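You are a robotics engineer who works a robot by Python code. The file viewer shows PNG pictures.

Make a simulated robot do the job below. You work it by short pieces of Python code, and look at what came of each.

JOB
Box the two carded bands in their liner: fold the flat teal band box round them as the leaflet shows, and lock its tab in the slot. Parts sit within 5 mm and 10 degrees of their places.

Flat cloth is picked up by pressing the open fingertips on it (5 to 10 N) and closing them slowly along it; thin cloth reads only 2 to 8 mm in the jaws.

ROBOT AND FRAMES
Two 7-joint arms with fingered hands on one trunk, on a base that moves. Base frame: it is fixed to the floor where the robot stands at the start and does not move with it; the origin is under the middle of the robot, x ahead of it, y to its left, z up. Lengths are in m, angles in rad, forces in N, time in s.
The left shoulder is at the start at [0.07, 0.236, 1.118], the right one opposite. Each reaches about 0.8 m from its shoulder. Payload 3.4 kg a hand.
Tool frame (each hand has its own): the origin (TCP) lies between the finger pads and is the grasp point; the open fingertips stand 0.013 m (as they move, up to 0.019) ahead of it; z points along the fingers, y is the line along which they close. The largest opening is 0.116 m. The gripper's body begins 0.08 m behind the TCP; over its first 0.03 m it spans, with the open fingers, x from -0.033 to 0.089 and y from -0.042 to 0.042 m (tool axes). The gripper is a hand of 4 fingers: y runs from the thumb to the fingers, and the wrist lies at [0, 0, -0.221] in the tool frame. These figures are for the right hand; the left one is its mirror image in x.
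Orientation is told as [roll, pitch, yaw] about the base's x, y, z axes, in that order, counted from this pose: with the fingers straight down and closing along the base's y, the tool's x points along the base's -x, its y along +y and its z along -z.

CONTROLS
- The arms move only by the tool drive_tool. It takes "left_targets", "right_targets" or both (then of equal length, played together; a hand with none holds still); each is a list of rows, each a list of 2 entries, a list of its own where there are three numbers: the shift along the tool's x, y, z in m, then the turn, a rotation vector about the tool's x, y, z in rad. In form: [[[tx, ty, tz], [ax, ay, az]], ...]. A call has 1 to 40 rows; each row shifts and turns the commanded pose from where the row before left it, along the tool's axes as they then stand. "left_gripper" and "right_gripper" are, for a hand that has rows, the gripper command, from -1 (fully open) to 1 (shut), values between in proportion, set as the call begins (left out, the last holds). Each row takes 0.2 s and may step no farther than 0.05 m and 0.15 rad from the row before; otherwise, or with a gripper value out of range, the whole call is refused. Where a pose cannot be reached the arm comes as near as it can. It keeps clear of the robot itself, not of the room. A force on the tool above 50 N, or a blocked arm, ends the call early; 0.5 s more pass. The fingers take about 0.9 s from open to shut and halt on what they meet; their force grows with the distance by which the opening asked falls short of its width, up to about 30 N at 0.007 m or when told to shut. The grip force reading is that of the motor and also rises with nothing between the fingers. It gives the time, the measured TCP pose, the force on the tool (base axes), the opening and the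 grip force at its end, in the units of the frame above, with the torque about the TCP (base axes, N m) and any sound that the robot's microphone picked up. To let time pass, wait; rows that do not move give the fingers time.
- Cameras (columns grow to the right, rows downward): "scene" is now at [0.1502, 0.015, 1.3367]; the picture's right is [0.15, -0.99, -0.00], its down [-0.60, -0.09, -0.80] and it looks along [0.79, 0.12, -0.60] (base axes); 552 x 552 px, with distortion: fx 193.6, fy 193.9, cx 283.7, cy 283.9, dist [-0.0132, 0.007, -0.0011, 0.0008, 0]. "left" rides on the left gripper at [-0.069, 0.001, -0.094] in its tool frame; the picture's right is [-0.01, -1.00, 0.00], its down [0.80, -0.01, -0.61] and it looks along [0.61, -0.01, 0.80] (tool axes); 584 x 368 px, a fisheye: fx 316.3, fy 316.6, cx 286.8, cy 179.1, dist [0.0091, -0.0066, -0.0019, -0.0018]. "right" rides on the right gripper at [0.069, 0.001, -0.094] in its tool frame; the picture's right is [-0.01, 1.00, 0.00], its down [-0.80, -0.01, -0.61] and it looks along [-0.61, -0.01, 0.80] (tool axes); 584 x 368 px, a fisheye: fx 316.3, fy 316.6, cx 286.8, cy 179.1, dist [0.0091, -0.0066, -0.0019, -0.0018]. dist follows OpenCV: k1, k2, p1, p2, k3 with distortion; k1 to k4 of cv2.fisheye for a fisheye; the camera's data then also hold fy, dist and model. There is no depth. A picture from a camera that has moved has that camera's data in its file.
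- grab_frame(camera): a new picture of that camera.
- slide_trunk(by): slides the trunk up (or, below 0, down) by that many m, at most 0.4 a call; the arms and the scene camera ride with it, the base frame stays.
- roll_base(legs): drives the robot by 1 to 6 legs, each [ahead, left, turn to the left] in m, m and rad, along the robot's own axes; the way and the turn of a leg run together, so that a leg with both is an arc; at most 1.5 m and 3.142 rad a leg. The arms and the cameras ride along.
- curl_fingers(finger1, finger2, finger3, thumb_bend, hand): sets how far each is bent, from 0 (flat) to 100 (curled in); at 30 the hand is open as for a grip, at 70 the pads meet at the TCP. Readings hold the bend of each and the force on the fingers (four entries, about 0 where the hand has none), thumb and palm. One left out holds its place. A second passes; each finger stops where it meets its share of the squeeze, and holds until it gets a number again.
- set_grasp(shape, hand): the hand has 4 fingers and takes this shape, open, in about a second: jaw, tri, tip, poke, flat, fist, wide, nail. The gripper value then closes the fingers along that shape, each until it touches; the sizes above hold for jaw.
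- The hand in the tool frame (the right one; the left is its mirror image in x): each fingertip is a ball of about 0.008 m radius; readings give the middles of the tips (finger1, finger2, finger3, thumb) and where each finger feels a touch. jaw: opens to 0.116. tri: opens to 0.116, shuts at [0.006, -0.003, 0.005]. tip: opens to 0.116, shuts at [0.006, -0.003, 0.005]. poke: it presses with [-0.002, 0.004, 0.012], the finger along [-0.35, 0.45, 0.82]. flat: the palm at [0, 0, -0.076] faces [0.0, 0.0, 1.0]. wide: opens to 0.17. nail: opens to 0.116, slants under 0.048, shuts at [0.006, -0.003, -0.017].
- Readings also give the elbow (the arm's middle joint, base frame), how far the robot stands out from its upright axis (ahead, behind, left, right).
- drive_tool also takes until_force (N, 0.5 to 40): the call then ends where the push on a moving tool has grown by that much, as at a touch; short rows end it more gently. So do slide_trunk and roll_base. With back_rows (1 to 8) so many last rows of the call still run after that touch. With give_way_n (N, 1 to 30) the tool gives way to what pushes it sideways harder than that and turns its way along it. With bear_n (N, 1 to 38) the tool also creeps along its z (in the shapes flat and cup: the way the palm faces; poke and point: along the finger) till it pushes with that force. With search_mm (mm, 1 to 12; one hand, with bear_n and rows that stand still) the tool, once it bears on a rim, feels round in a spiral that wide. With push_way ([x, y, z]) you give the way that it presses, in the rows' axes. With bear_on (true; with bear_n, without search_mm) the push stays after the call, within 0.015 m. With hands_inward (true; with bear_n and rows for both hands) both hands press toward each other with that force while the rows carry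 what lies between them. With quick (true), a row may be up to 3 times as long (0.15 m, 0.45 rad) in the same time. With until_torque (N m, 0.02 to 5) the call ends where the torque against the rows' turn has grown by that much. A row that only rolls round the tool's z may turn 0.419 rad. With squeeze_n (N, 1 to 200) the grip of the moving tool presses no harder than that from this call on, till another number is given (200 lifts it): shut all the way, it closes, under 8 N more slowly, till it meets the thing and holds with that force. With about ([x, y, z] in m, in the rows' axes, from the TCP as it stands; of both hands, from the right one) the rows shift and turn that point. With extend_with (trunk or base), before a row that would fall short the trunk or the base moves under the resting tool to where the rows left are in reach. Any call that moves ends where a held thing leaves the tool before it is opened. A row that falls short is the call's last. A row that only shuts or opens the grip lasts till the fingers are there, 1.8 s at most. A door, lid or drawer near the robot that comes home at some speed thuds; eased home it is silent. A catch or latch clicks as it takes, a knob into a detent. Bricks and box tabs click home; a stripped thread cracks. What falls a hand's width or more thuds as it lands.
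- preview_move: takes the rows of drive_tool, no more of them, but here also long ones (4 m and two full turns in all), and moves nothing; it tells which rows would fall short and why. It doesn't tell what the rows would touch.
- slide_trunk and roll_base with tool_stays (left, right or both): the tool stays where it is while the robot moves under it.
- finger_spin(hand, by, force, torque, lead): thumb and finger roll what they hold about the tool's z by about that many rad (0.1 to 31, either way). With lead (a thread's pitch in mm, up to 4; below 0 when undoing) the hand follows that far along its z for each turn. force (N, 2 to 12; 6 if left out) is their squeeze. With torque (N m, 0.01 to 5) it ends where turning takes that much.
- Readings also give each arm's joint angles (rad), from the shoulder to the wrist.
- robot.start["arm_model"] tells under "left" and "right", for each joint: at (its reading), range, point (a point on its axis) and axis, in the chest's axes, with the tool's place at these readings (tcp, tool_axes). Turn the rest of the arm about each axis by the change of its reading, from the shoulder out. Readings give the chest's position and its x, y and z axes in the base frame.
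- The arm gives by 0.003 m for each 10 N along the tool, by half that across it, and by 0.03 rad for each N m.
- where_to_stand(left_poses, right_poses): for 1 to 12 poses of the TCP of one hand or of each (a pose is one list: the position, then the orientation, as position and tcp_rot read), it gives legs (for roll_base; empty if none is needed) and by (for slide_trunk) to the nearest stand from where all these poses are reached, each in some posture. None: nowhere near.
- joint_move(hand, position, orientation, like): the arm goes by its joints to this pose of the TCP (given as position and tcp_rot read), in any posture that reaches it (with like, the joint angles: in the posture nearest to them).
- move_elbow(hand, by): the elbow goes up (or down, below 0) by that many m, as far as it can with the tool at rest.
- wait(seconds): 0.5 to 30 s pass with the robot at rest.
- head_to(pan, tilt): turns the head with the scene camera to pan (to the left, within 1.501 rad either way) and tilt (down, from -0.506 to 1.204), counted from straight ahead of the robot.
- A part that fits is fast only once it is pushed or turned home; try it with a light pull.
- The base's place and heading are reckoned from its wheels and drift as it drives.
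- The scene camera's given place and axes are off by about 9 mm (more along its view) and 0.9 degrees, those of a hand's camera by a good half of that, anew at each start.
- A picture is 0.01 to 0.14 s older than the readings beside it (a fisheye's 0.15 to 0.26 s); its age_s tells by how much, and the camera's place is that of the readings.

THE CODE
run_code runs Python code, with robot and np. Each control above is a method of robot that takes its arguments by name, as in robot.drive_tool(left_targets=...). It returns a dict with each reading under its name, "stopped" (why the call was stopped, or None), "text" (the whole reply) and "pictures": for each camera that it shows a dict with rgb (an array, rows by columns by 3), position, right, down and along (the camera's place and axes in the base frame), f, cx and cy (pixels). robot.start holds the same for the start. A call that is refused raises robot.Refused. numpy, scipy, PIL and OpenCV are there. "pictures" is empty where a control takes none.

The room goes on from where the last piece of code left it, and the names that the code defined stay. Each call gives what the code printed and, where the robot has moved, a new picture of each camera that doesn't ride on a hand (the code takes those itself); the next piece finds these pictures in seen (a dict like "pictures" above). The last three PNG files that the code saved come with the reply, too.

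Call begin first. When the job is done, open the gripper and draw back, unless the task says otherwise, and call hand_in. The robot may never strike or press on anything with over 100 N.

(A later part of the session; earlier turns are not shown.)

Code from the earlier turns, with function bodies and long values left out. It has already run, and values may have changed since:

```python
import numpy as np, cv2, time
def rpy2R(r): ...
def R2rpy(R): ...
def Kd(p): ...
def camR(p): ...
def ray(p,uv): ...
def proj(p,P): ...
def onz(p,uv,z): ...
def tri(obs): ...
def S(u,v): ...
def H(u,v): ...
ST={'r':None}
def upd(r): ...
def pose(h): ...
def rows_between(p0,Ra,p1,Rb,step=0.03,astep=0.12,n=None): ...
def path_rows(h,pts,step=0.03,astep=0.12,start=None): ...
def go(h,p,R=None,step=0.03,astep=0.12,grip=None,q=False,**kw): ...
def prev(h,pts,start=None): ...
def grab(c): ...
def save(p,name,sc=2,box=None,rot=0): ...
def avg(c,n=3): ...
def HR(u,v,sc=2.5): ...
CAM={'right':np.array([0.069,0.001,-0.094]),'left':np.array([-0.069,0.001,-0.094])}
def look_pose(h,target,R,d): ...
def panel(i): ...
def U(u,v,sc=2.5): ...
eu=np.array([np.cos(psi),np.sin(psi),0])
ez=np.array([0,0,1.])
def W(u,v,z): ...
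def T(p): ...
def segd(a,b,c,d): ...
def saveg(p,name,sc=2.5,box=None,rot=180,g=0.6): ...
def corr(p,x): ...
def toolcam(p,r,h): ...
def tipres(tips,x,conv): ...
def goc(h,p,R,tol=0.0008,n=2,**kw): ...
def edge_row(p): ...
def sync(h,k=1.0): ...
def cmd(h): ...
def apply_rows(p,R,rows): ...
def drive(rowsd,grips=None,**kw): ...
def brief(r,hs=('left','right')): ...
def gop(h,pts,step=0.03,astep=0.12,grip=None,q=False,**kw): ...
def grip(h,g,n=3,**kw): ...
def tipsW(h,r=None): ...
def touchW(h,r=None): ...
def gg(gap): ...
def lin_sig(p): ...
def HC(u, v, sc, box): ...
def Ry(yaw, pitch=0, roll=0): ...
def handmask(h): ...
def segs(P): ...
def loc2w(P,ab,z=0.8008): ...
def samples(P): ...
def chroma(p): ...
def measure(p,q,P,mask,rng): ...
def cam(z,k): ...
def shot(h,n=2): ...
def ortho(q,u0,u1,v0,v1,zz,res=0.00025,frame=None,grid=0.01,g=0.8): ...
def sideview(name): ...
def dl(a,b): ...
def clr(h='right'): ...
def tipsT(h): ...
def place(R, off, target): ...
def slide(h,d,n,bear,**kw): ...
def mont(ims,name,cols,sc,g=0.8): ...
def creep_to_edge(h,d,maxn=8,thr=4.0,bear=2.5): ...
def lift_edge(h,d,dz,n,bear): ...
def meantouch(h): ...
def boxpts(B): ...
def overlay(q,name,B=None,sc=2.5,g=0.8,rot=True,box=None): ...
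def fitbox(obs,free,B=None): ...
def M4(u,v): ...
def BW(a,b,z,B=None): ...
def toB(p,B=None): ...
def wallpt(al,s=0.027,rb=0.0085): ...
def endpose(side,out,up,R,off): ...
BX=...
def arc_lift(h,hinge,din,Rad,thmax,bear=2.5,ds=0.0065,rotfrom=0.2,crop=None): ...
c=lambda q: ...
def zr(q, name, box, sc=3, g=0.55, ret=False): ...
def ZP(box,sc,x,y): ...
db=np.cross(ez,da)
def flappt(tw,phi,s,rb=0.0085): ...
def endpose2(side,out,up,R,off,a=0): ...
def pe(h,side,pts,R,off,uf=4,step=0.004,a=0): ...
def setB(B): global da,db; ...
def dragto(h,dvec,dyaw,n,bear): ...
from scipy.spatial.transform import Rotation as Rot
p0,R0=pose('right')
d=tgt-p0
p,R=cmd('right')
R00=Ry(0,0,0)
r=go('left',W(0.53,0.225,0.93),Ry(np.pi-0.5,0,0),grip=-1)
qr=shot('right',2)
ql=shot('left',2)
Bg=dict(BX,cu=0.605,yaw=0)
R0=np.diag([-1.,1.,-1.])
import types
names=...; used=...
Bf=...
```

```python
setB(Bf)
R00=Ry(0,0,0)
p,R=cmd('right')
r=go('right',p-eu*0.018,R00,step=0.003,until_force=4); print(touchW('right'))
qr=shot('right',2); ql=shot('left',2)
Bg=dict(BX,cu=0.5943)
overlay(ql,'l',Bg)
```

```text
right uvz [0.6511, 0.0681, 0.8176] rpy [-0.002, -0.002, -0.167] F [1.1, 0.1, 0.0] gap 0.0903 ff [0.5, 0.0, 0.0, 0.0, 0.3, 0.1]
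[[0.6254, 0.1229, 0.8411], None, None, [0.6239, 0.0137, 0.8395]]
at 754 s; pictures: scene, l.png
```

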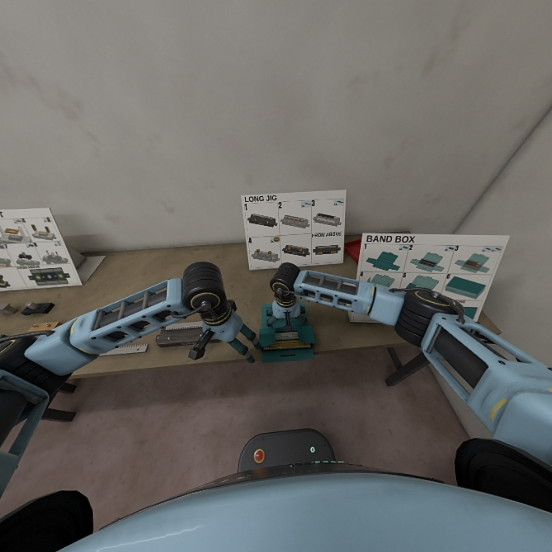

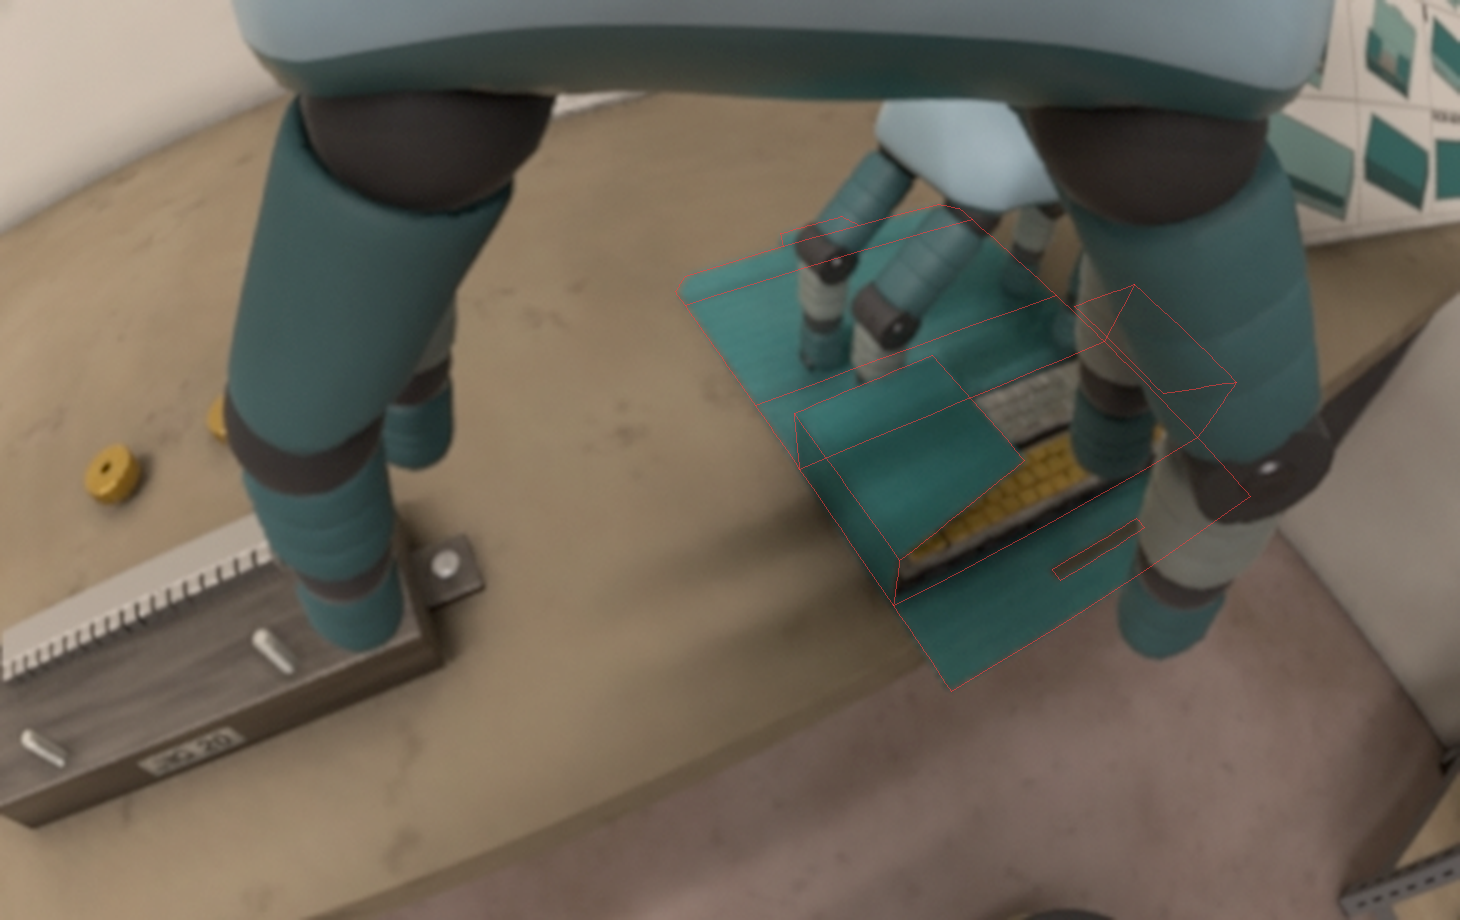

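```python
setB(dict(cu=0.5945))
R00=Ry(BX['yaw'],0,0)
p,R=cmd('right')
r=go('right',p+eu*0.012,R00,step=0.006,q=True)
r=go('right',p+eu*0.012+ez*0.07,R00,step=0.02,q=True)
r=go('right',BW(0.005,0,0.085),R00,grip=gg(0.004),q=True)
r=go('right',BW(0.005,0,0.036),R00,step=0.008,until_force=3); sync('right')
r=drive({'right':[[[0,0,0.002],[0,0,0]]]*3+[[[0,0,0],[0,0,0]]]*8},bear_n=6,bear_on=True); brief(r,('right',)); print(touchW('right'))
qr=shot('right',2); overlay(qr,'r',BX); ql=shot('left',2); overlay(ql,'l',BX)
def Rfront(h,pit,yaw=0.0):
    base=Ry(BX['yaw']+(np.pi if h=='left' else 0),0,0)
    return Rot.from_rotvec(ez*yaw).as_matrix()@Rot.from_rotvec(-db*pit).as_matrix()@base
print(np.round(Rfront('left',0.8),2))
```

```text
right uvz [0.5993, 0.0737, 0.836] rpy [-0.001, -0.002, -0.175] F [0.5, 0.2, -0.8] gap 0.0052 ff [0.0, 0.0, 0.0, 0.0, 0.0, 0.0]
right uvz [0.598, 0.0741, 0.8277] rpy [0.001, -0.002, -0.175] F [0.11, -0.22, 7.23] gap 0.0035 ff [2.0, 0.2, 0.6, 0.1, 0.6, 0.1]
[[0.5801, 0.0852, 0.8135], None, [0.6149, 0.0633, 0.8134], [0.5757, 0.0635, 0.8138]]
[[ 0.69 -0.17  0.71]
 [-0.12 -0.99 -0.12]
 [ 0.72 -0.   -0.7 ]]
at 763 s; pictures: scene, r.png, l.png
```

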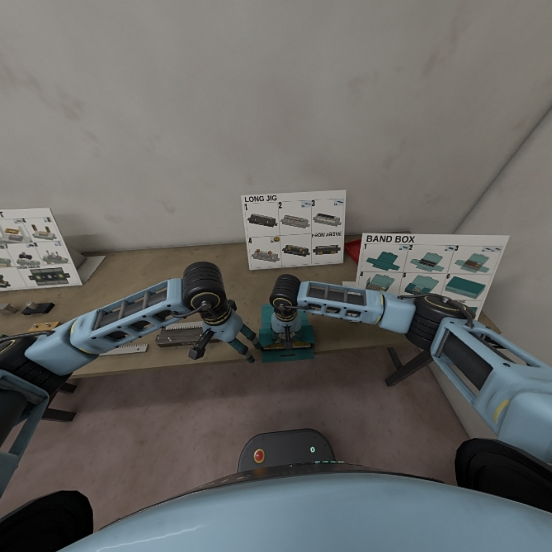

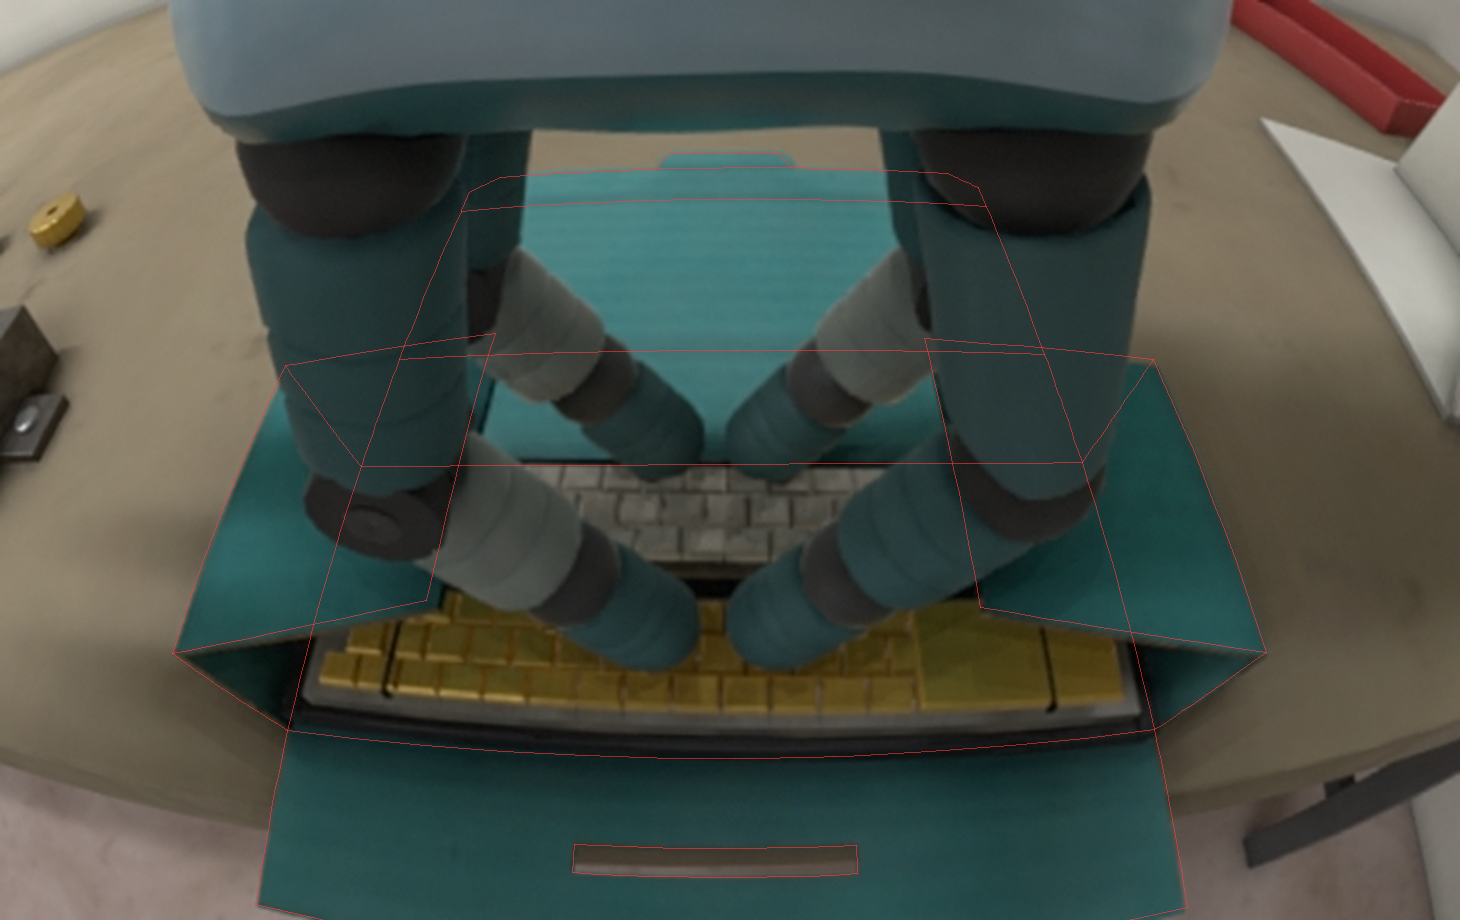

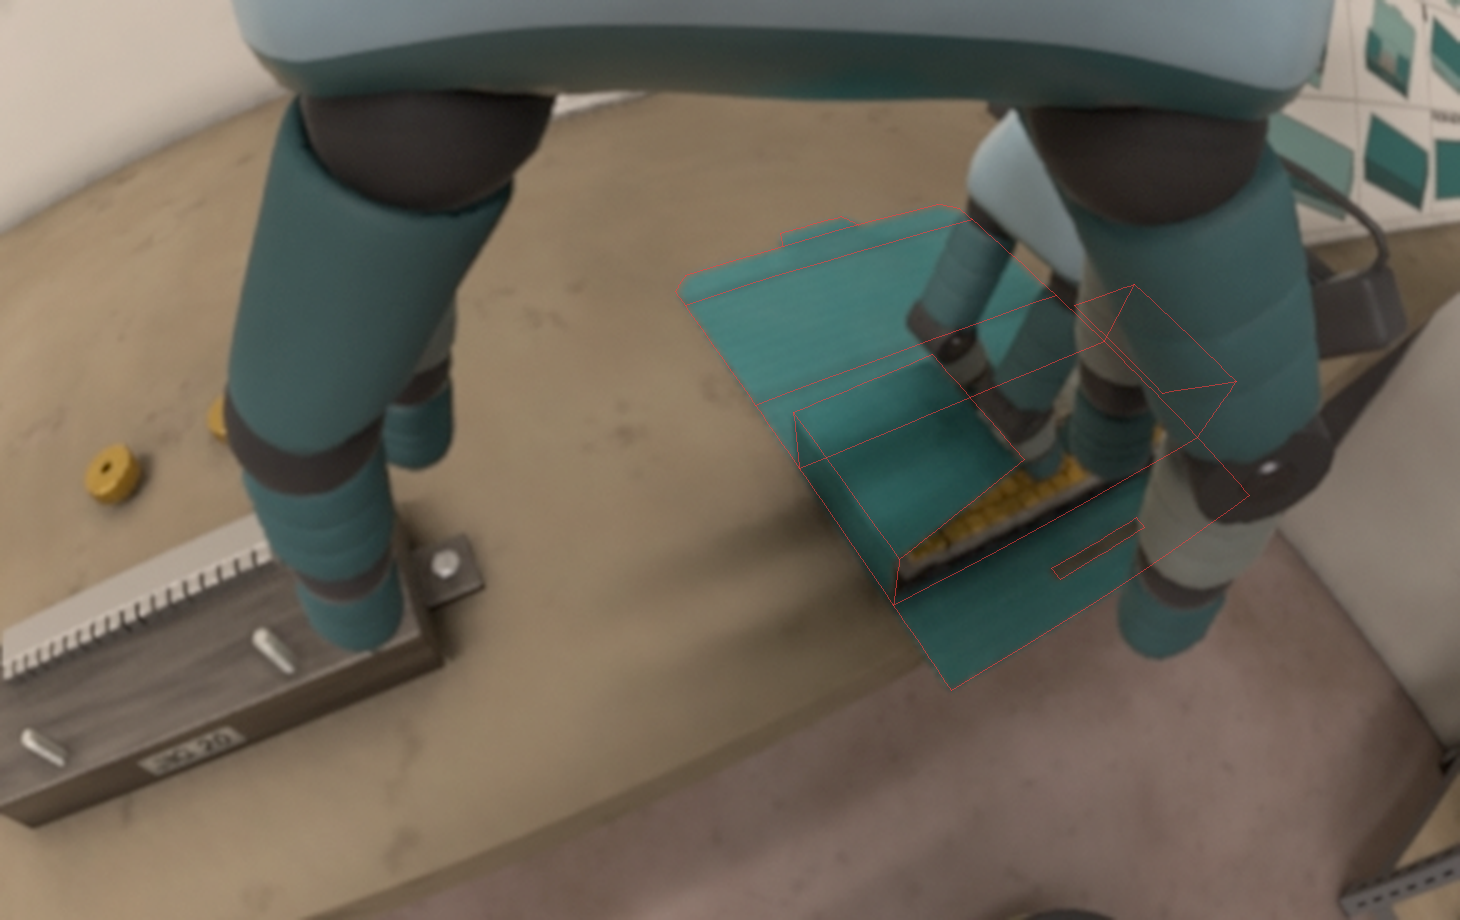

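```python
sync('left')
r=go('left',W(0.49,0.235,0.94),Ry(np.pi-0.35,0,0))
upd(robot.set_grasp(shape='poke',hand='left')); sync('left')
print(tipsT('left'))
offP=tipsT('left')[3].copy()
RF=Rfront('left',0.9,-0.35)
def fpose(a,b,z,R,off): return (place(R,off,BW(a,b,z)),R)
pts=[fpose(-0.10,0.07,0.05,RF,offP),fpose(-0.085,0.05,-0.013,RF,offP),fpose(-0.06,0.05,-0.013,RF,offP),fpose(-0.04,0.05,0.028,RF,offP)]
x=prev('left',pts); print(x['text'][:600] if isinstance(x,dict) else x)
```

```text
left uvz [0.4888, 0.2354, 0.9412] rpy [-0.003, 0.004, 2.626] F [-0.7, 0.6, 0.6] gap 0.1154 ff [0.0, 0.1, 0.1, 0.0, 0.1, 0.1]
[[-0.0189  0.0127 -0.0185]
 [ 0.0186  0.0106 -0.0181]
 [ 0.0189 -0.0111 -0.0191]
 [-0.0026  0.0024  0.006 ]]
left hand would fall short: row 1, 2, 3, 4, 5, 6 (row 1: joint 4 at its end (1 is at the shoulder); short by 0.006 m and 0.052 rad; another posture of the arm reaches the last pose; with extend_with the robot looks for a place from which the rows are in reach)
left fingertips at the last pose, as now bent (base frame): [[0.54, 0.038, 0.83], [0.561, 0.027, 0.86], [0.571, 0.047, 0.86], [0.57, 0.031, 0.828]]
at 765 s; pictures: scene
```

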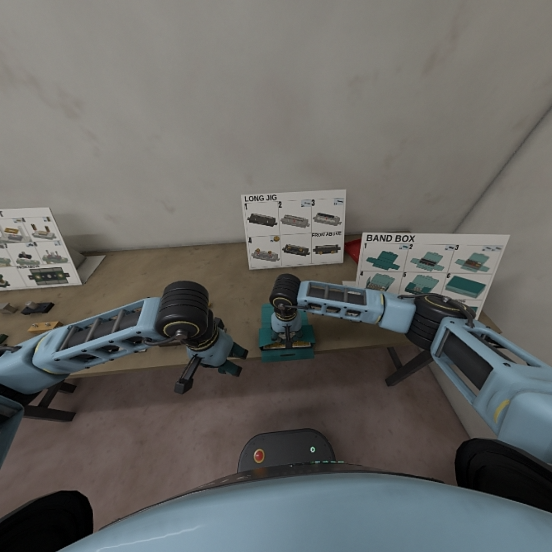

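```python
for pit,yw in ((0.9,-0.35),(0.75,-0.3),(0.75,-0.1)):
    RF=Rfront('left',pit,yw)
    pts=[fpose(-0.10,0.12,0.02,Rfront('left',0.15,-0.35),offP),fpose(-0.09,0.07,-0.013,Rfront('left',0.4,yw),offP),fpose(-0.085,0.05,-0.013,RF,offP),fpose(-0.06,0.05,-0.013,RF,offP),fpose(-0.055,0.05,0.015,RF,offP),fpose(-0.04,0.05,0.028,RF,offP)]
    print(pit,yw); x=prev('left',pts)
am=robot.start['arm_model']['left']; print({k:(v if k!='joints' else None) for k,v in am.items()} if isinstance(am,dict) else am); print(ST['r']['left_joint angles'])
```

```text
0.9 -0.35
0.75 -0.3
0.75 -0.1
{'at': [1.62926, 0.75171, -1.1664, 1.60692, -1.50796, 2.01132, -0.69255], 'range': [[-1.15192, 2.96706], [-0.40143, 2.56563], [-2.56563, 2.56563], [0.03491, 2.51327], [-2.86234, 2.86234], [-2.00713, 2.00713], [-3.00197, 3.00197]], 'point': [[0.0666, 0.169, 0.0003], [0.0666, 0.2359, 0.0003], [0.1264, 0.292, 0.004], [0.2833, 0.4034, 0.025], [0.3607, 0.3547, 0.0684], [0.4795, 0.2111, 0.157], [0.4798, 0.2111, 0.102]], 'axis': [[0.0, -1.0, -0.0001], [-0.0614, -0.0001, 0.9981], [-0.7292, -0.6828, -0.045], [0.3246, -0.2873, -0.9011], [-0.5756, 0.696, -0.4293], [0.7694, 0.6387, 0.0038], [-0.005, 0.0, 1.0]], 'slides': [False, False, False, False, False, False, False], 'tcp': [0.4806, 0.2111, -0.0644], 'tool_axes': [[-1.0, -0.0002, -0.005], [-0.0002, 1.0, 0.0], [0.005, 0.0, -1.0]]}
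[0.979, 0.833, -1.173, 2.398, -1.883, 1.81, 2.663]
at 765 s; pictures: scene
```

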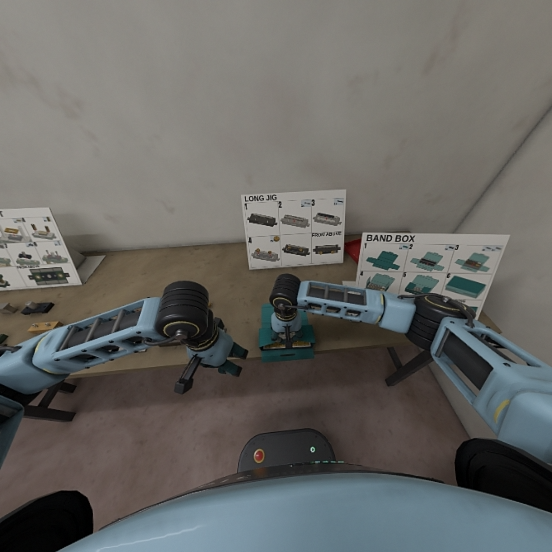

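```python
RF=Rfront('left',0.9,-0.35)
r=gop('left',[fpose(-0.10,0.12,0.02,Rfront('left',0.15,-0.35),offP),fpose(-0.095,0.07,-0.013,Rfront('left',0.4,-0.35),offP),fpose(-0.085,0.05,-0.014,RF,offP)],step=0.02,astep=0.1)
print(np.round(T(np.array(ST['r']['left_elbow'])),3),[np.round(toB(W(*t)),4).tolist() for t in tipsW('left')])
ql=shot('left',2); overlay(ql,'l',BX); qr=shot('right',2); overlay(qr,'r',BX)
```

```text
left uvz [0.5048, 0.1403, 0.7948] rpy [0.004, 0.475, 2.62] F [-0.3, 0.5, 0.1] gap 0.0 ff [0.0, 0.0, 0.1, 0.0, 0.0, 0.0]
  >> left hand out of reach, approached as far as the arm can: row 12 (row 12: joint 5, 7 at its end (1 is at the shoulder); short by 0.003 m and 0.087 rad)
[0.432 0.476 1.052] [[-0.1198, 0.0643, 0.0031], [-0.0875, 0.0527, 0.0212], [-0.0782, 0.077, 0.0211], [-0.0885, 0.0668, -0.0116]]
at 768 s; pictures: scene, l.png, r.png
```

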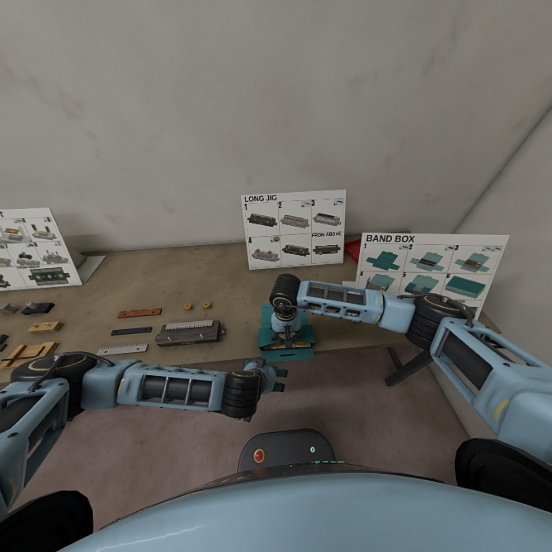

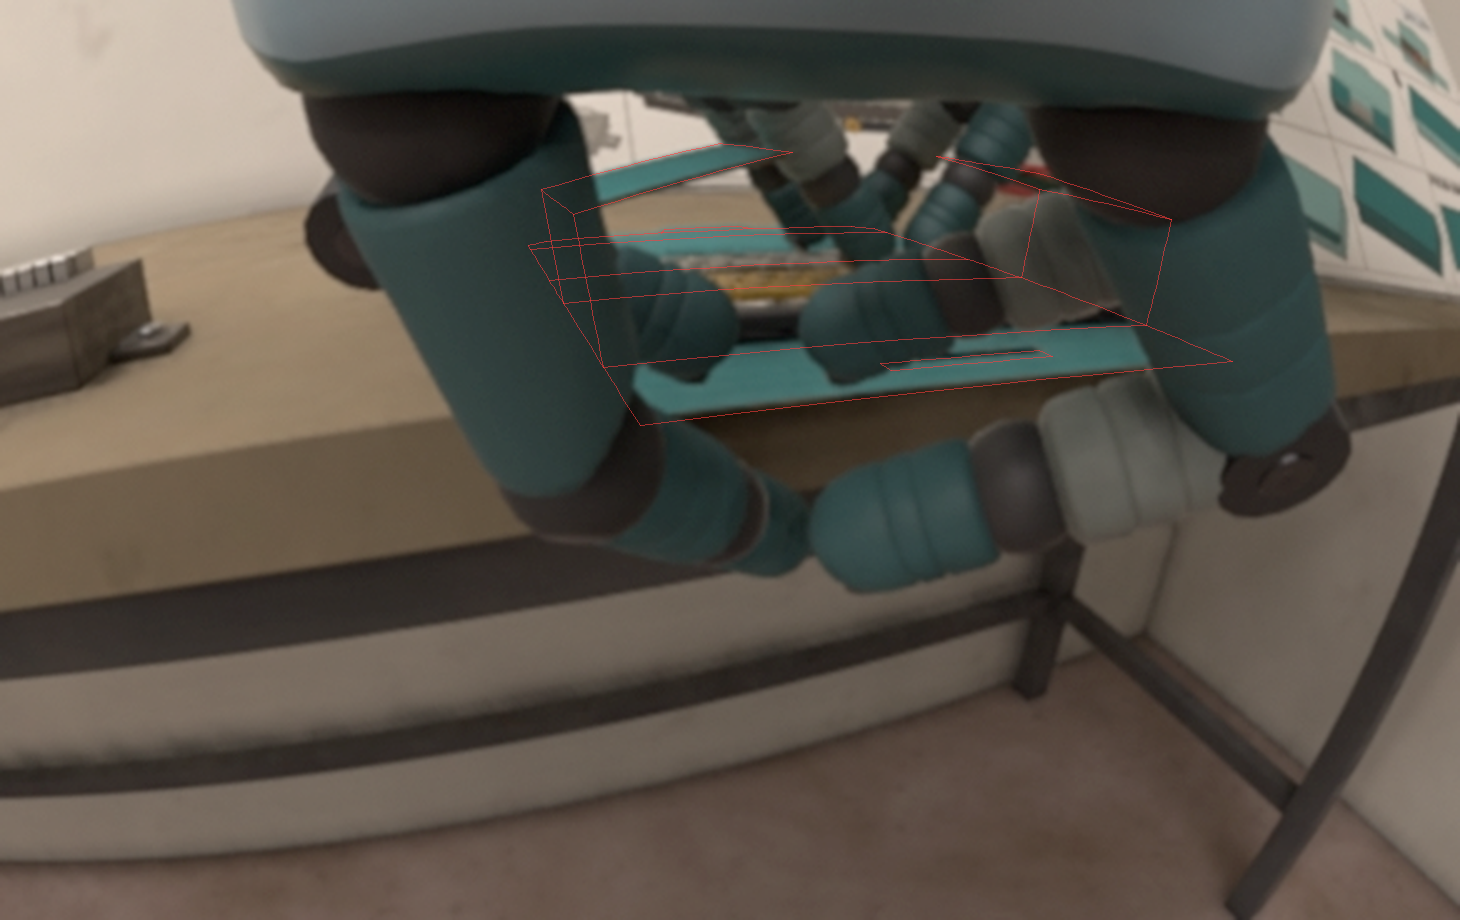

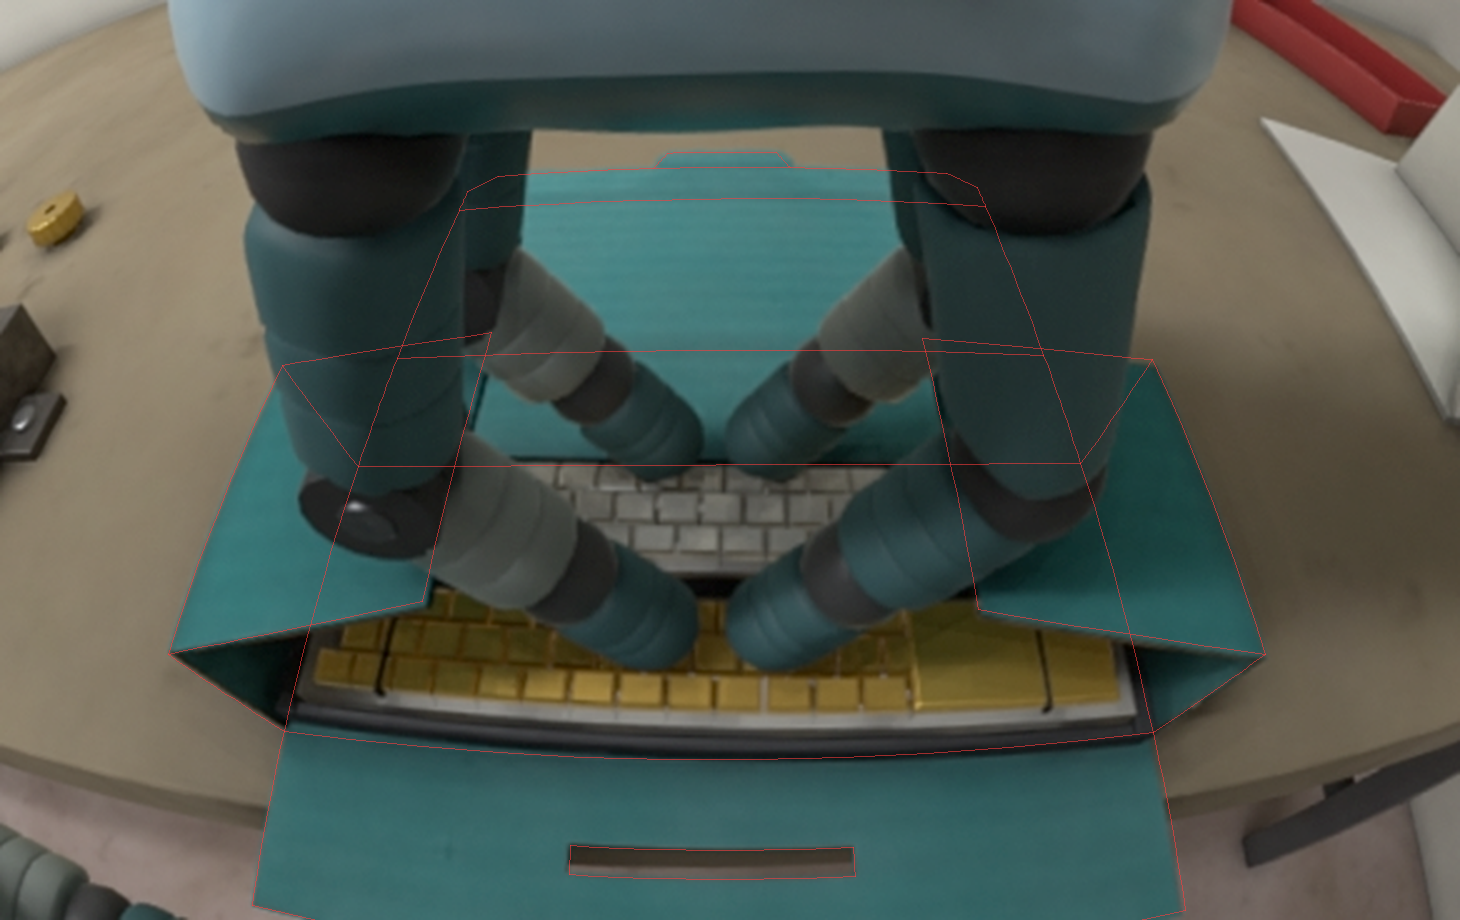

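```python
sync('left'); print(ST['r']['left_joint angles'])
upd(robot.move_elbow(hand='left',by=-0.08)); sync('left'); print(ST['r']['stopped'],ST['r']['left_joint angles'],np.round(T(np.array(ST['r']['left_elbow'])),3))
for pit,yw in ((0.9,-0.35),(0.8,-0.6),(0.7,-0.5)):
    RF=Rfront('left',pit,yw)
    pts=[fpose(-0.085,0.055,-0.013,RF,offP),fpose(-0.06,0.055,-0.013,RF,offP),fpose(-0.055,0.055,0.015,RF,offP),fpose(-0.04,0.055,0.028,RF,offP)]
    print(pit,yw); x=prev('left',pts)
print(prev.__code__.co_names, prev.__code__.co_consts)
```

```text
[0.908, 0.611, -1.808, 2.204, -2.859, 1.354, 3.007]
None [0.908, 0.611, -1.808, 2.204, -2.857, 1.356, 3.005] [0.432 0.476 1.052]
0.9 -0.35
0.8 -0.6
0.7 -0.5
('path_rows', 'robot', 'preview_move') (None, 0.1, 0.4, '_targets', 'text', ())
at 769 s; pictures: scene
```

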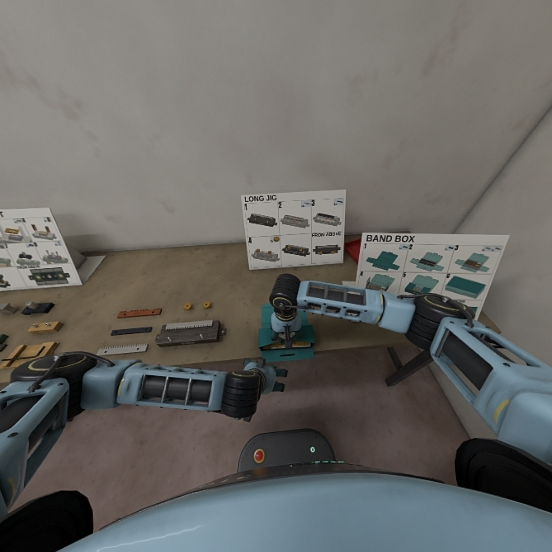

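```python
from scipy.optimize import least_squares
def pv(h,pts):
    t=prev(h,pts); print([l for l in t.split('\n') if 'fingertips' not in l][:3])
def FK(h,q,allp=False):
    m=robot.start['arm_model'][h]; Rr=np.eye(3); tt=np.zeros(3); pts_=[]
    for i in range(7):
        pt=np.array(m['point'][i]); pts_.append(Rr@pt+tt)
        Ri=Rot.from_rotvec(np.array(m['axis'][i])*(q[i]-m['at'][i])).as_matrix()
        tt=tt+Rr@(pt-Ri@pt); Rr=Rr@Ri
    C=np.array(ST['r']['chest axes']).T; cp=np.array(ST['r']['chest position'])
    p_=cp+C@(Rr@np.array(m['tcp'])+tt); R_=C@Rr@np.array(m['tool_axes']).T
    if allp: return p_,R_,[cp+C@x for x in pts_]
    return p_,R_
def IK(h,p_,R_,q0,wm=0.02):
    rg=np.array(robot.start['arm_model'][h]['range']); mid=rg.mean(1); half=(rg[:,1]-rg[:,0])/2
    def f(q):
        a,b=FK(h,q); return np.r_[(a-p_)*10,Rot.from_matrix(b.T@R_).as_rotvec()*3,wm*((q-mid)/half)**3]
    s=least_squares(f,np.clip(q0,rg[:,0]+1e-3,rg[:,1]-1e-3),bounds=(rg[:,0],rg[:,1]))
    a,b,ps=FK(h,s.x,True)
    return s.x,np.linalg.norm(a-p_),np.linalg.norm(Rot.from_matrix(b.T@R_).as_rotvec()),np.min(np.minimum(s.x-rg[:,0],rg[:,1]-s.x)),T(ps[3])
for h in ('left','right'):
    a_,b_=FK(h,ST['r'][h+'_joint angles']); print(np.round(a_-pose(h)[0],4),np.round(Rot.from_matrix(b_.T@pose(h)[1]).as_rotvec(),3))
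qn=np.array(ST['r']['left_joint angles']); qf=qn+np.array([0,0,0,0,np.pi,-2*qn[5],-np.pi])
for pit,yw in ((0.9,-0.35),(0.9,0),(0.8,-0.6),(0.7,-0.5),(0.5,-0.5),(0.6,-0.7)):
    RF=Rfront('left',pit,yw)
    for nm,q0 in (('now',qn),('flip',qf)):
        out=[]
        for a_,z_ in ((-0.06,-0.013),(-0.04,0.028)):
            s=IK('left',*fpose(a_,0.055,z_,RF,offP),q0); out.append((np.round(s[0],2).tolist(),round(s[1],4),round(s[2],3),round(s[3],2),np.round(s[4],2).tolist()))
        print(pit,yw,nm,out)
```

```text
[-0.0015  0.0021  0.0013] [-0.002 -0.002 -0.002]
[-0.0019  0.0007  0.002 ] [-0.     0.002  0.   ]
0.9 -0.35 now [([1.07, 0.6, -1.84, 2.14, -2.86, 1.22, 3.0], np.float64(0.0464), np.float64(0.28), np.float64(0.0), [0.46, 0.47, 1.08]), ([1.11, 0.63, -1.8, 2.22, -2.86, 1.26, 3.0], np.float64(0.0372), np.float64(0.216), np.float64(0.0), [0.46, 0.48, 1.09])]
0.9 -0.35 flip [([-0.05, 0.57, -1.1, 2.11, -0.54, -0.99, -0.53], np.float64(0.0), np.float64(0.0), np.float64(0.41), [0.25, 0.47, 0.96]), ([-0.03, 0.55, -1.02, 2.21, -0.41, -1.08, -0.67], np.float64(0.0), np.float64(0.0), np.float64(0.31), [0.25, 0.46, 0.96])]
0.9 0 now [([0.85, 0.49, -1.58, 2.06, -2.86, 1.53, 3.0], np.float64(0.059), np.float64(0.355), np.float64(0.0), [0.44, 0.45, 1.04]), ([0.89, 0.5, -1.53, 2.13, -2.86, 1.6, 3.0], np.float64(0.0505), np.float64(0.293), np.float64(0.0), [0.44, 0.45, 1.05])]
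0.9 0 flip [([-0.18, 0.3, -1.05, 1.99, -0.82, -1.23, -0.39], np.float64(0.0), np.float64(0.0), np.float64(0.52), [0.21, 0.4, 0.94]), ([-0.16, 0.26, -0.99, 2.09, -0.76, -1.29, -0.54], np.float64(0.0), np.float64(0.0), np.float64(0.42), [0.22, 0.39, 0.94])]
0.8 -0.6 now [([1.26, 0.61, -2.06, 2.15, -2.86, 0.98, 3.0], np.float64(0.0285), np.float64(0.172), np.float64(0.0), [0.47, 0.48, 1.12]), ([-0.63, -0.31, -0.2, 2.23, -2.86, 1.01, 0.72], np.float64(0.0163), np.float64(0.095), np.float64(0.0), [0.12, 0.25, 0.98])]
0.8 -0.6 flip [([0.07, 0.69, -1.08, 2.16, -0.13, -0.9, -0.83], np.float64(0.0), np.float64(0.0), np.float64(0.36), [0.28, 0.5, 0.98]), ([0.15, 0.69, -1.05, 2.24, -0.0, -1.01, -0.89], np.float64(0.0), np.float64(0.0), np.float64(0.27), [0.3, 0.5, 0.98])]
0.7 -0.5 now [([1.14, 0.6, -1.97, 2.14, -2.86, 1.11, 3.0], np.float64(0.0175), np.float64(0.106), np.float64(0.0), [0.46, 0.48, 1.1]), ([1.19, 0.65, -1.94, 2.22, -2.86, 1.14, 3.0], np.float64(0.0077), np.float64(0.045), np.float64(0.0), [0.46, 0.49, 1.11])]
0.7 -0.5 flip [([0.08, 0.6, -1.06, 2.16, -0.1, -1.1, -0.83], np.float64(0.0), np.float64(0.0), np.float64(0.36), [0.28, 0.48, 0.97]), ([0.21, 0.61, -1.07, 2.23, 0.02, -1.21, -0.84], np.float64(0.0), np.float64(0.0), np.float64(0.28), [0.31, 0.48, 0.97])]
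0.5 -0.5 now [([0.65, 0.63, -1.49, 2.12, -2.86, 1.27, 2.59], np.float64(0.0), np.float64(0.0), np.float64(0.0), [0.39, 0.48, 1.02]), ([0.68, 0.63, -1.38, 2.17, -2.75, 1.35, 2.52], np.float64(0.0), np.float64(0.0), np.float64(0.11), [0.4, 0.48, 1.02])]
0.5 -0.5 flip [([0.42, 0.6, -1.27, 2.12, 0.21, -1.31, -0.73], np.float64(0.0), np.float64(0.0), np.float64(0.39), [0.35, 0.47, 0.99]), ([0.74, 0.64, -1.43, 2.17, 0.41, -1.34, -0.58], np.float64(0.0), np.float64(0.0), np.float64(0.35), [0.41, 0.48, 1.03])]
0.6 -0.7 now [([0.99, 0.71, -1.84, 2.14, -2.86, 0.98, 2.68], np.float64(0.0015), np.float64(0.009), np.float64(0.0), [0.43, 0.5, 1.07]), ([0.47, 0.7, -1.2, 2.2, -2.79, 1.17, 2.2], np.float64(0.0), np.float64(0.0), np.float64(0.07), [0.36, 0.5, 1.01])]
0.6 -0.7 flip [([0.28, 0.67, -1.15, 2.15, 0.21, -1.1, -1.0], np.float64(0.0), np.float64(0.0), np.float64(0.37), [0.32, 0.49, 0.99]), ([0.5, 0.71, -1.23, 2.2, 0.36, -1.17, -0.92], np.float64(0.0), np.float64(0.0), np.float64(0.31), [0.36, 0.5, 1.01])]
at 769 s; pictures: none, as the robot has not moved
```

```python
sync('left')
r=gop('left',[fpose(-0.115,0.075,-0.01,Rfront('left',0.3,-0.45),offP),fpose(-0.11,0.20,0.06,Rfront('left',0.15,-0.5),offP)],step=0.02)
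qn=np.array(ST['r']['left_joint angles']); print(qn)
tgt=fpose(-0.11,0.16,0.03,Rfront('left',0.6,-0.35),offP)
s=IK('left',*tgt,np.array([0.07,0.6,-1.08,2.16,-0.2,-1.0,-0.7])); print(np.round(s[0],2),s[1:4])
def sweep(h,qa,qb,n=9):
    for t_ in np.linspace(0,1,n):
        a_,b_,ps=FK(h,qa+(qb-qa)*t_,True); print(np.round(T(a_),3),'cam',np.round(T(a_+b_@CAM[h]),3),'wrist',np.round(T(ps[5]),3))
sweep('left',qn,s[0])
```

```text
left uvz [0.4874, 0.275, 0.8655] rpy [-0.001, 0.152, 2.47] F [-0.5, 0.0, 0.1] gap 0.0 ff [0.1, 0.0, 0.0, 0.1, 0.0, 0.0]
[ 1.203  1.141 -1.712  2.48  -2.171  1.314  2.473]
[ 0.36  1.09 -1.34  2.51  0.02 -1.22 -0.42] (np.float64(0.007846661392073177), np.float64(0.0015763911448088339), np.float64(4.440892098500626e-16))
[0.486 0.275 0.866] cam [0.413 0.315 0.948] wrist [0.455 0.292 1.085]
[0.423 0.192 0.876] cam [0.382 0.277 0.944] wrist [0.447 0.289 1.074]
[0.389 0.123 0.922] cam [0.364 0.233 0.951] wrist [0.437 0.287 1.063]
[0.397 0.078 0.978] cam [0.364 0.189 0.965] wrist [0.428 0.285 1.053]
[0.441 0.064 1.015] cam [0.385 0.159 0.976] wrist [0.418 0.283 1.044]
[0.497 0.08  1.013] cam [0.418 0.153 0.969] wrist [0.407 0.281 1.035]
[0.538 0.12  0.969] cam [0.44  0.175 0.938] wrist [0.396 0.28  1.028]
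[0.538 0.174 0.9  ] cam [0.43  0.218 0.897] wrist [0.385 0.279 1.02 ]
[0.49  0.234 0.831] cam [0.387 0.272 0.87 ] wrist [0.374 0.278 1.014]
at 772 s; pictures: scene
```

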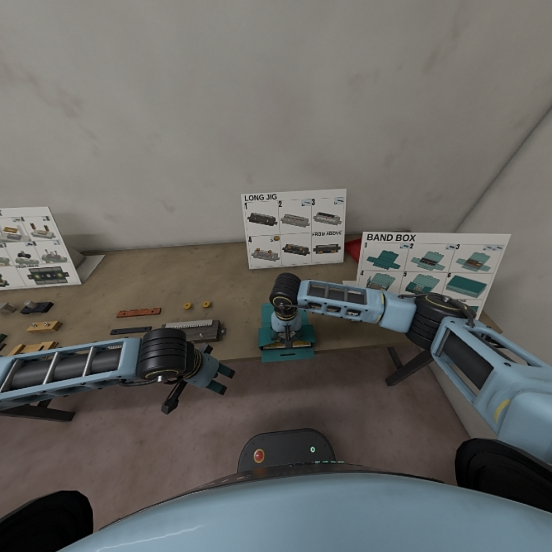

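```python
pA=W(0.66,0.44,0.98); RA=Rfront('left',0.55,-0.45)
sA=IK('left',pA,RA,qn); print(np.round(sA[0],2),sA[1:])
sB=IK('left',pA,RA,sA[0]+np.array([0,0,0,0,np.pi,-2*sA[0][5],-np.pi])); print(np.round(sB[0],2),sB[1:])
sweep('left',sA[0],sB[0])
pv('left',[(W(0.55,0.36,0.93),Rfront('left',0.15,-0.5)),(W(0.66,0.44,0.98),Rfront('left',0.2,-0.45)),(pA,RA)])
```

```text
[ 0.63  1.55 -0.72  2.07 -1.67  0.95  1.63] (np.float64(5.188828799629802e-06), np.float64(1.7970879876915592e-05), np.float64(0.4425493141132315), array([0.278988  , 0.61552943, 1.19315967]))
[ 0.51  1.55 -0.6   2.07  1.47 -0.95 -1.51] (np.float64(4.1239857481975325e-06), np.float64(4.950223530789823e-06), np.float64(0.44291526065527265), array([0.27891679, 0.61550397, 1.19199442]))
[0.66 0.44 0.98] cam [0.563 0.487 1.024] wrist [0.556 0.492 1.169]
[0.669 0.37  1.022] cam [0.582 0.447 1.033] wrist [0.556 0.492 1.169]
[0.689 0.338 1.081] cam [0.608 0.418 1.055] wrist [0.556 0.492 1.169]
[0.719 0.346 1.132] cam [0.638 0.412 1.08 ] wrist [0.556 0.492 1.169]
[0.749 0.383 1.153] cam [0.661 0.429 1.091] wrist [0.556 0.492 1.169]
[0.766 0.43  1.135] cam [0.667 0.458 1.081] wrist [0.556 0.492 1.169]
[0.759 0.462 1.085] cam [0.648 0.481 1.057] wrist [0.556 0.492 1.169]
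[0.723 0.466 1.025] cam [0.609 0.491 1.034] wrist [0.556 0.492 1.169]
[0.66 0.44 0.98] cam [0.563 0.487 1.024] wrist [0.556 0.492 1.169]
['every row is in reach']
at 772 s; pictures: scene
```

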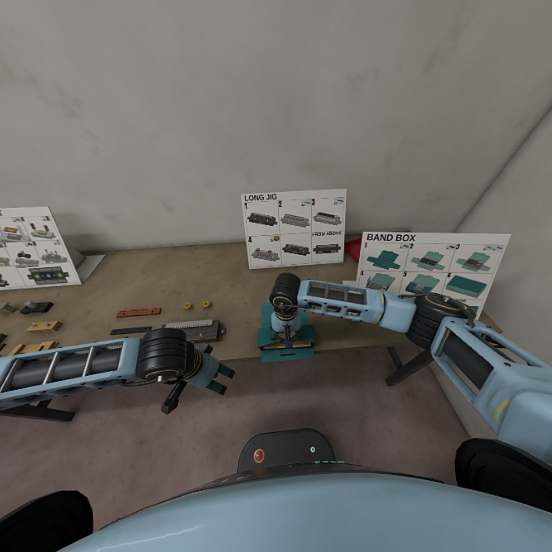

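```python
def rpyof(R): return Rot.from_matrix(R@R0.T).as_euler('xyz').tolist()
print(np.round(rpyof(pose('left')[1]),3), ST['r']['left_tcp_rot'])
RA=Rfront('left',0.7,-0.45); pA=W(0.68,0.44,1.0)
r=gop('left',[(W(0.55,0.36,0.93),Rfront('left',0.15,-0.5)),(W(0.66,0.44,0.98),Rfront('left',0.2,-0.45)),(pA,RA)])
qn=np.array(ST['r']['left_joint angles']); print(qn)
qf=qn+np.array([0,0,0,0,np.pi,-2*qn[5],-np.pi])
try:
    upd(robot.joint_move(hand='left',position=pA.tolist(),orientation=rpyof(RA),like=qf.tolist())); sync('left')
except robot.Refused as e: print('refused',e)
print(ST['r']['left_joint angles'],ST['r']['stopped']); brief(ST['r'])
RF=Rfront('left',0.9,-0.35)
pts=[(W(0.60,0.28,0.95),Rfront('left',0.6,-0.45)),fpose(-0.09,0.10,0.06,Rfront('left',0.6,-0.35),offP),fpose(-0.09,0.06,-0.013,Rfront('left',0.8,-0.35),offP),fpose(-0.085,0.05,-0.013,RF,offP),fpose(-0.06,0.05,-0.013,RF,offP),fpose(-0.055,0.05,0.015,RF,offP),fpose(-0.04,0.05,0.028,RF,offP)]
pv('left',pts)
```

```text
[-1.00e-03  1.52e-01  2.47e+00] [-0.001, 0.152, 2.47]
left uvz [0.6788, 0.44, 1.002] rpy [-0.003, 0.698, 2.518] F [-0.4, -0.5, 0.3] gap 0.0 ff [0.0, 0.1, 0.0, 0.0, 0.0, 0.1]
[ 1.326  1.597 -1.435  2.073 -1.639  0.775  1.595]
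[1.127, 1.597, -1.244, 2.073, 1.504, -0.763, -1.543] None
left uvz [0.6797, 0.4387, 1.0002] rpy [0.0, 0.699, 2.52] F [0.3, -0.2, 0.3] gap 0.0 ff [0.0, 0.1, 0.0, 0.1, 0.0, 0.1]
right uvz [0.5991, 0.0749, 0.8275] rpy [-0.001, -0.004, -0.175] F [1.1, 0.4, 7.3] gap 0.0036 ff [0.0, 2.5, 0.0, 0.1, 4.3, 0.1]
['left hand would fall short: row 3, 4 (row 3: joint 4 at its end (1 is at the shoulder); short by 0.021 m and 0.017 rad; another posture of the arm reaches the last pose; with extend_with the robot looks for a place from which the rows are in reach)']
at 780 s; pictures: scene
```

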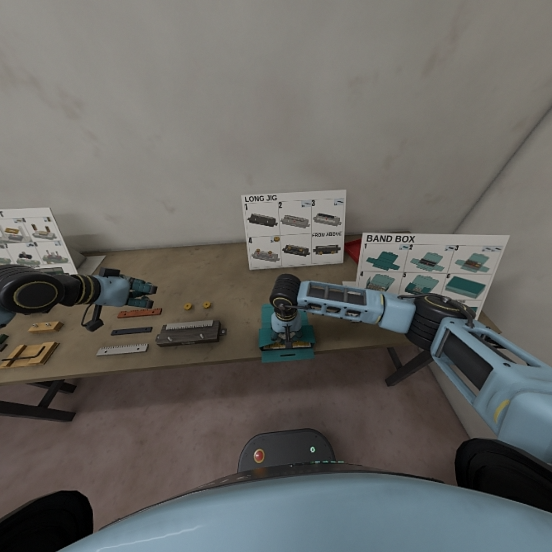

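```python
pts=[(W(0.63,0.29,0.93),Rfront('left',0.45,-0.45)),(W(0.535,0.225,0.865),Rfront('left',0.25,-0.35)),fpose(-0.097,0.09,0.0,Rfront('left',0.35,-0.35),offP),fpose(-0.093,0.06,-0.013,Rfront('left',0.6,-0.35),offP),fpose(-0.085,0.05,-0.013,RF,offP)]
t=prev('left',pts+[fpose(-0.06,0.05,-0.013,RF,offP),fpose(-0.055,0.05,0.015,RF,offP),fpose(-0.04,0.05,0.028,RF,offP)]); print(t[:300])
if 'every row' in t:
    r=gop('left',pts,step=0.025,astep=0.1); print(ST['r']['left_joint angles'])
    print(np.round(T(np.array(ST['r']['left_elbow'])),3),[np.round(toB(W(*t)),4).tolist() for t in tipsW('left')])
    ql=shot('left',2); overlay(ql,'l',BX); qr=shot('right',2); overlay(qr,'r',BX)
```

```text
every row is in reach
left fingertips at the last pose, as now bent (base frame): [[0.536, 0.04, 0.832], [0.556, 0.028, 0.862], [0.569, 0.051, 0.862], [0.57, 0.035, 0.83]]
left uvz [0.5097, 0.1278, 0.794] rpy [0.002, 0.901, 2.621] F [-0.2, 0.4, 0.3] gap 0.0 ff [0.0, 0.1, 0.0, 0.0, 0.1, 0.0]
[0.634, 0.632, -1.854, 2.142, -0.463, -1.312, 0.017]
[0.381 0.48  1.008] [[-0.116, 0.0523, -0.0095], [-0.0936, 0.0444, 0.0212], [-0.0843, 0.0687, 0.0213], [-0.0814, 0.0537, -0.0111]]
at 785 s; pictures: scene, l.png, r.png
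```

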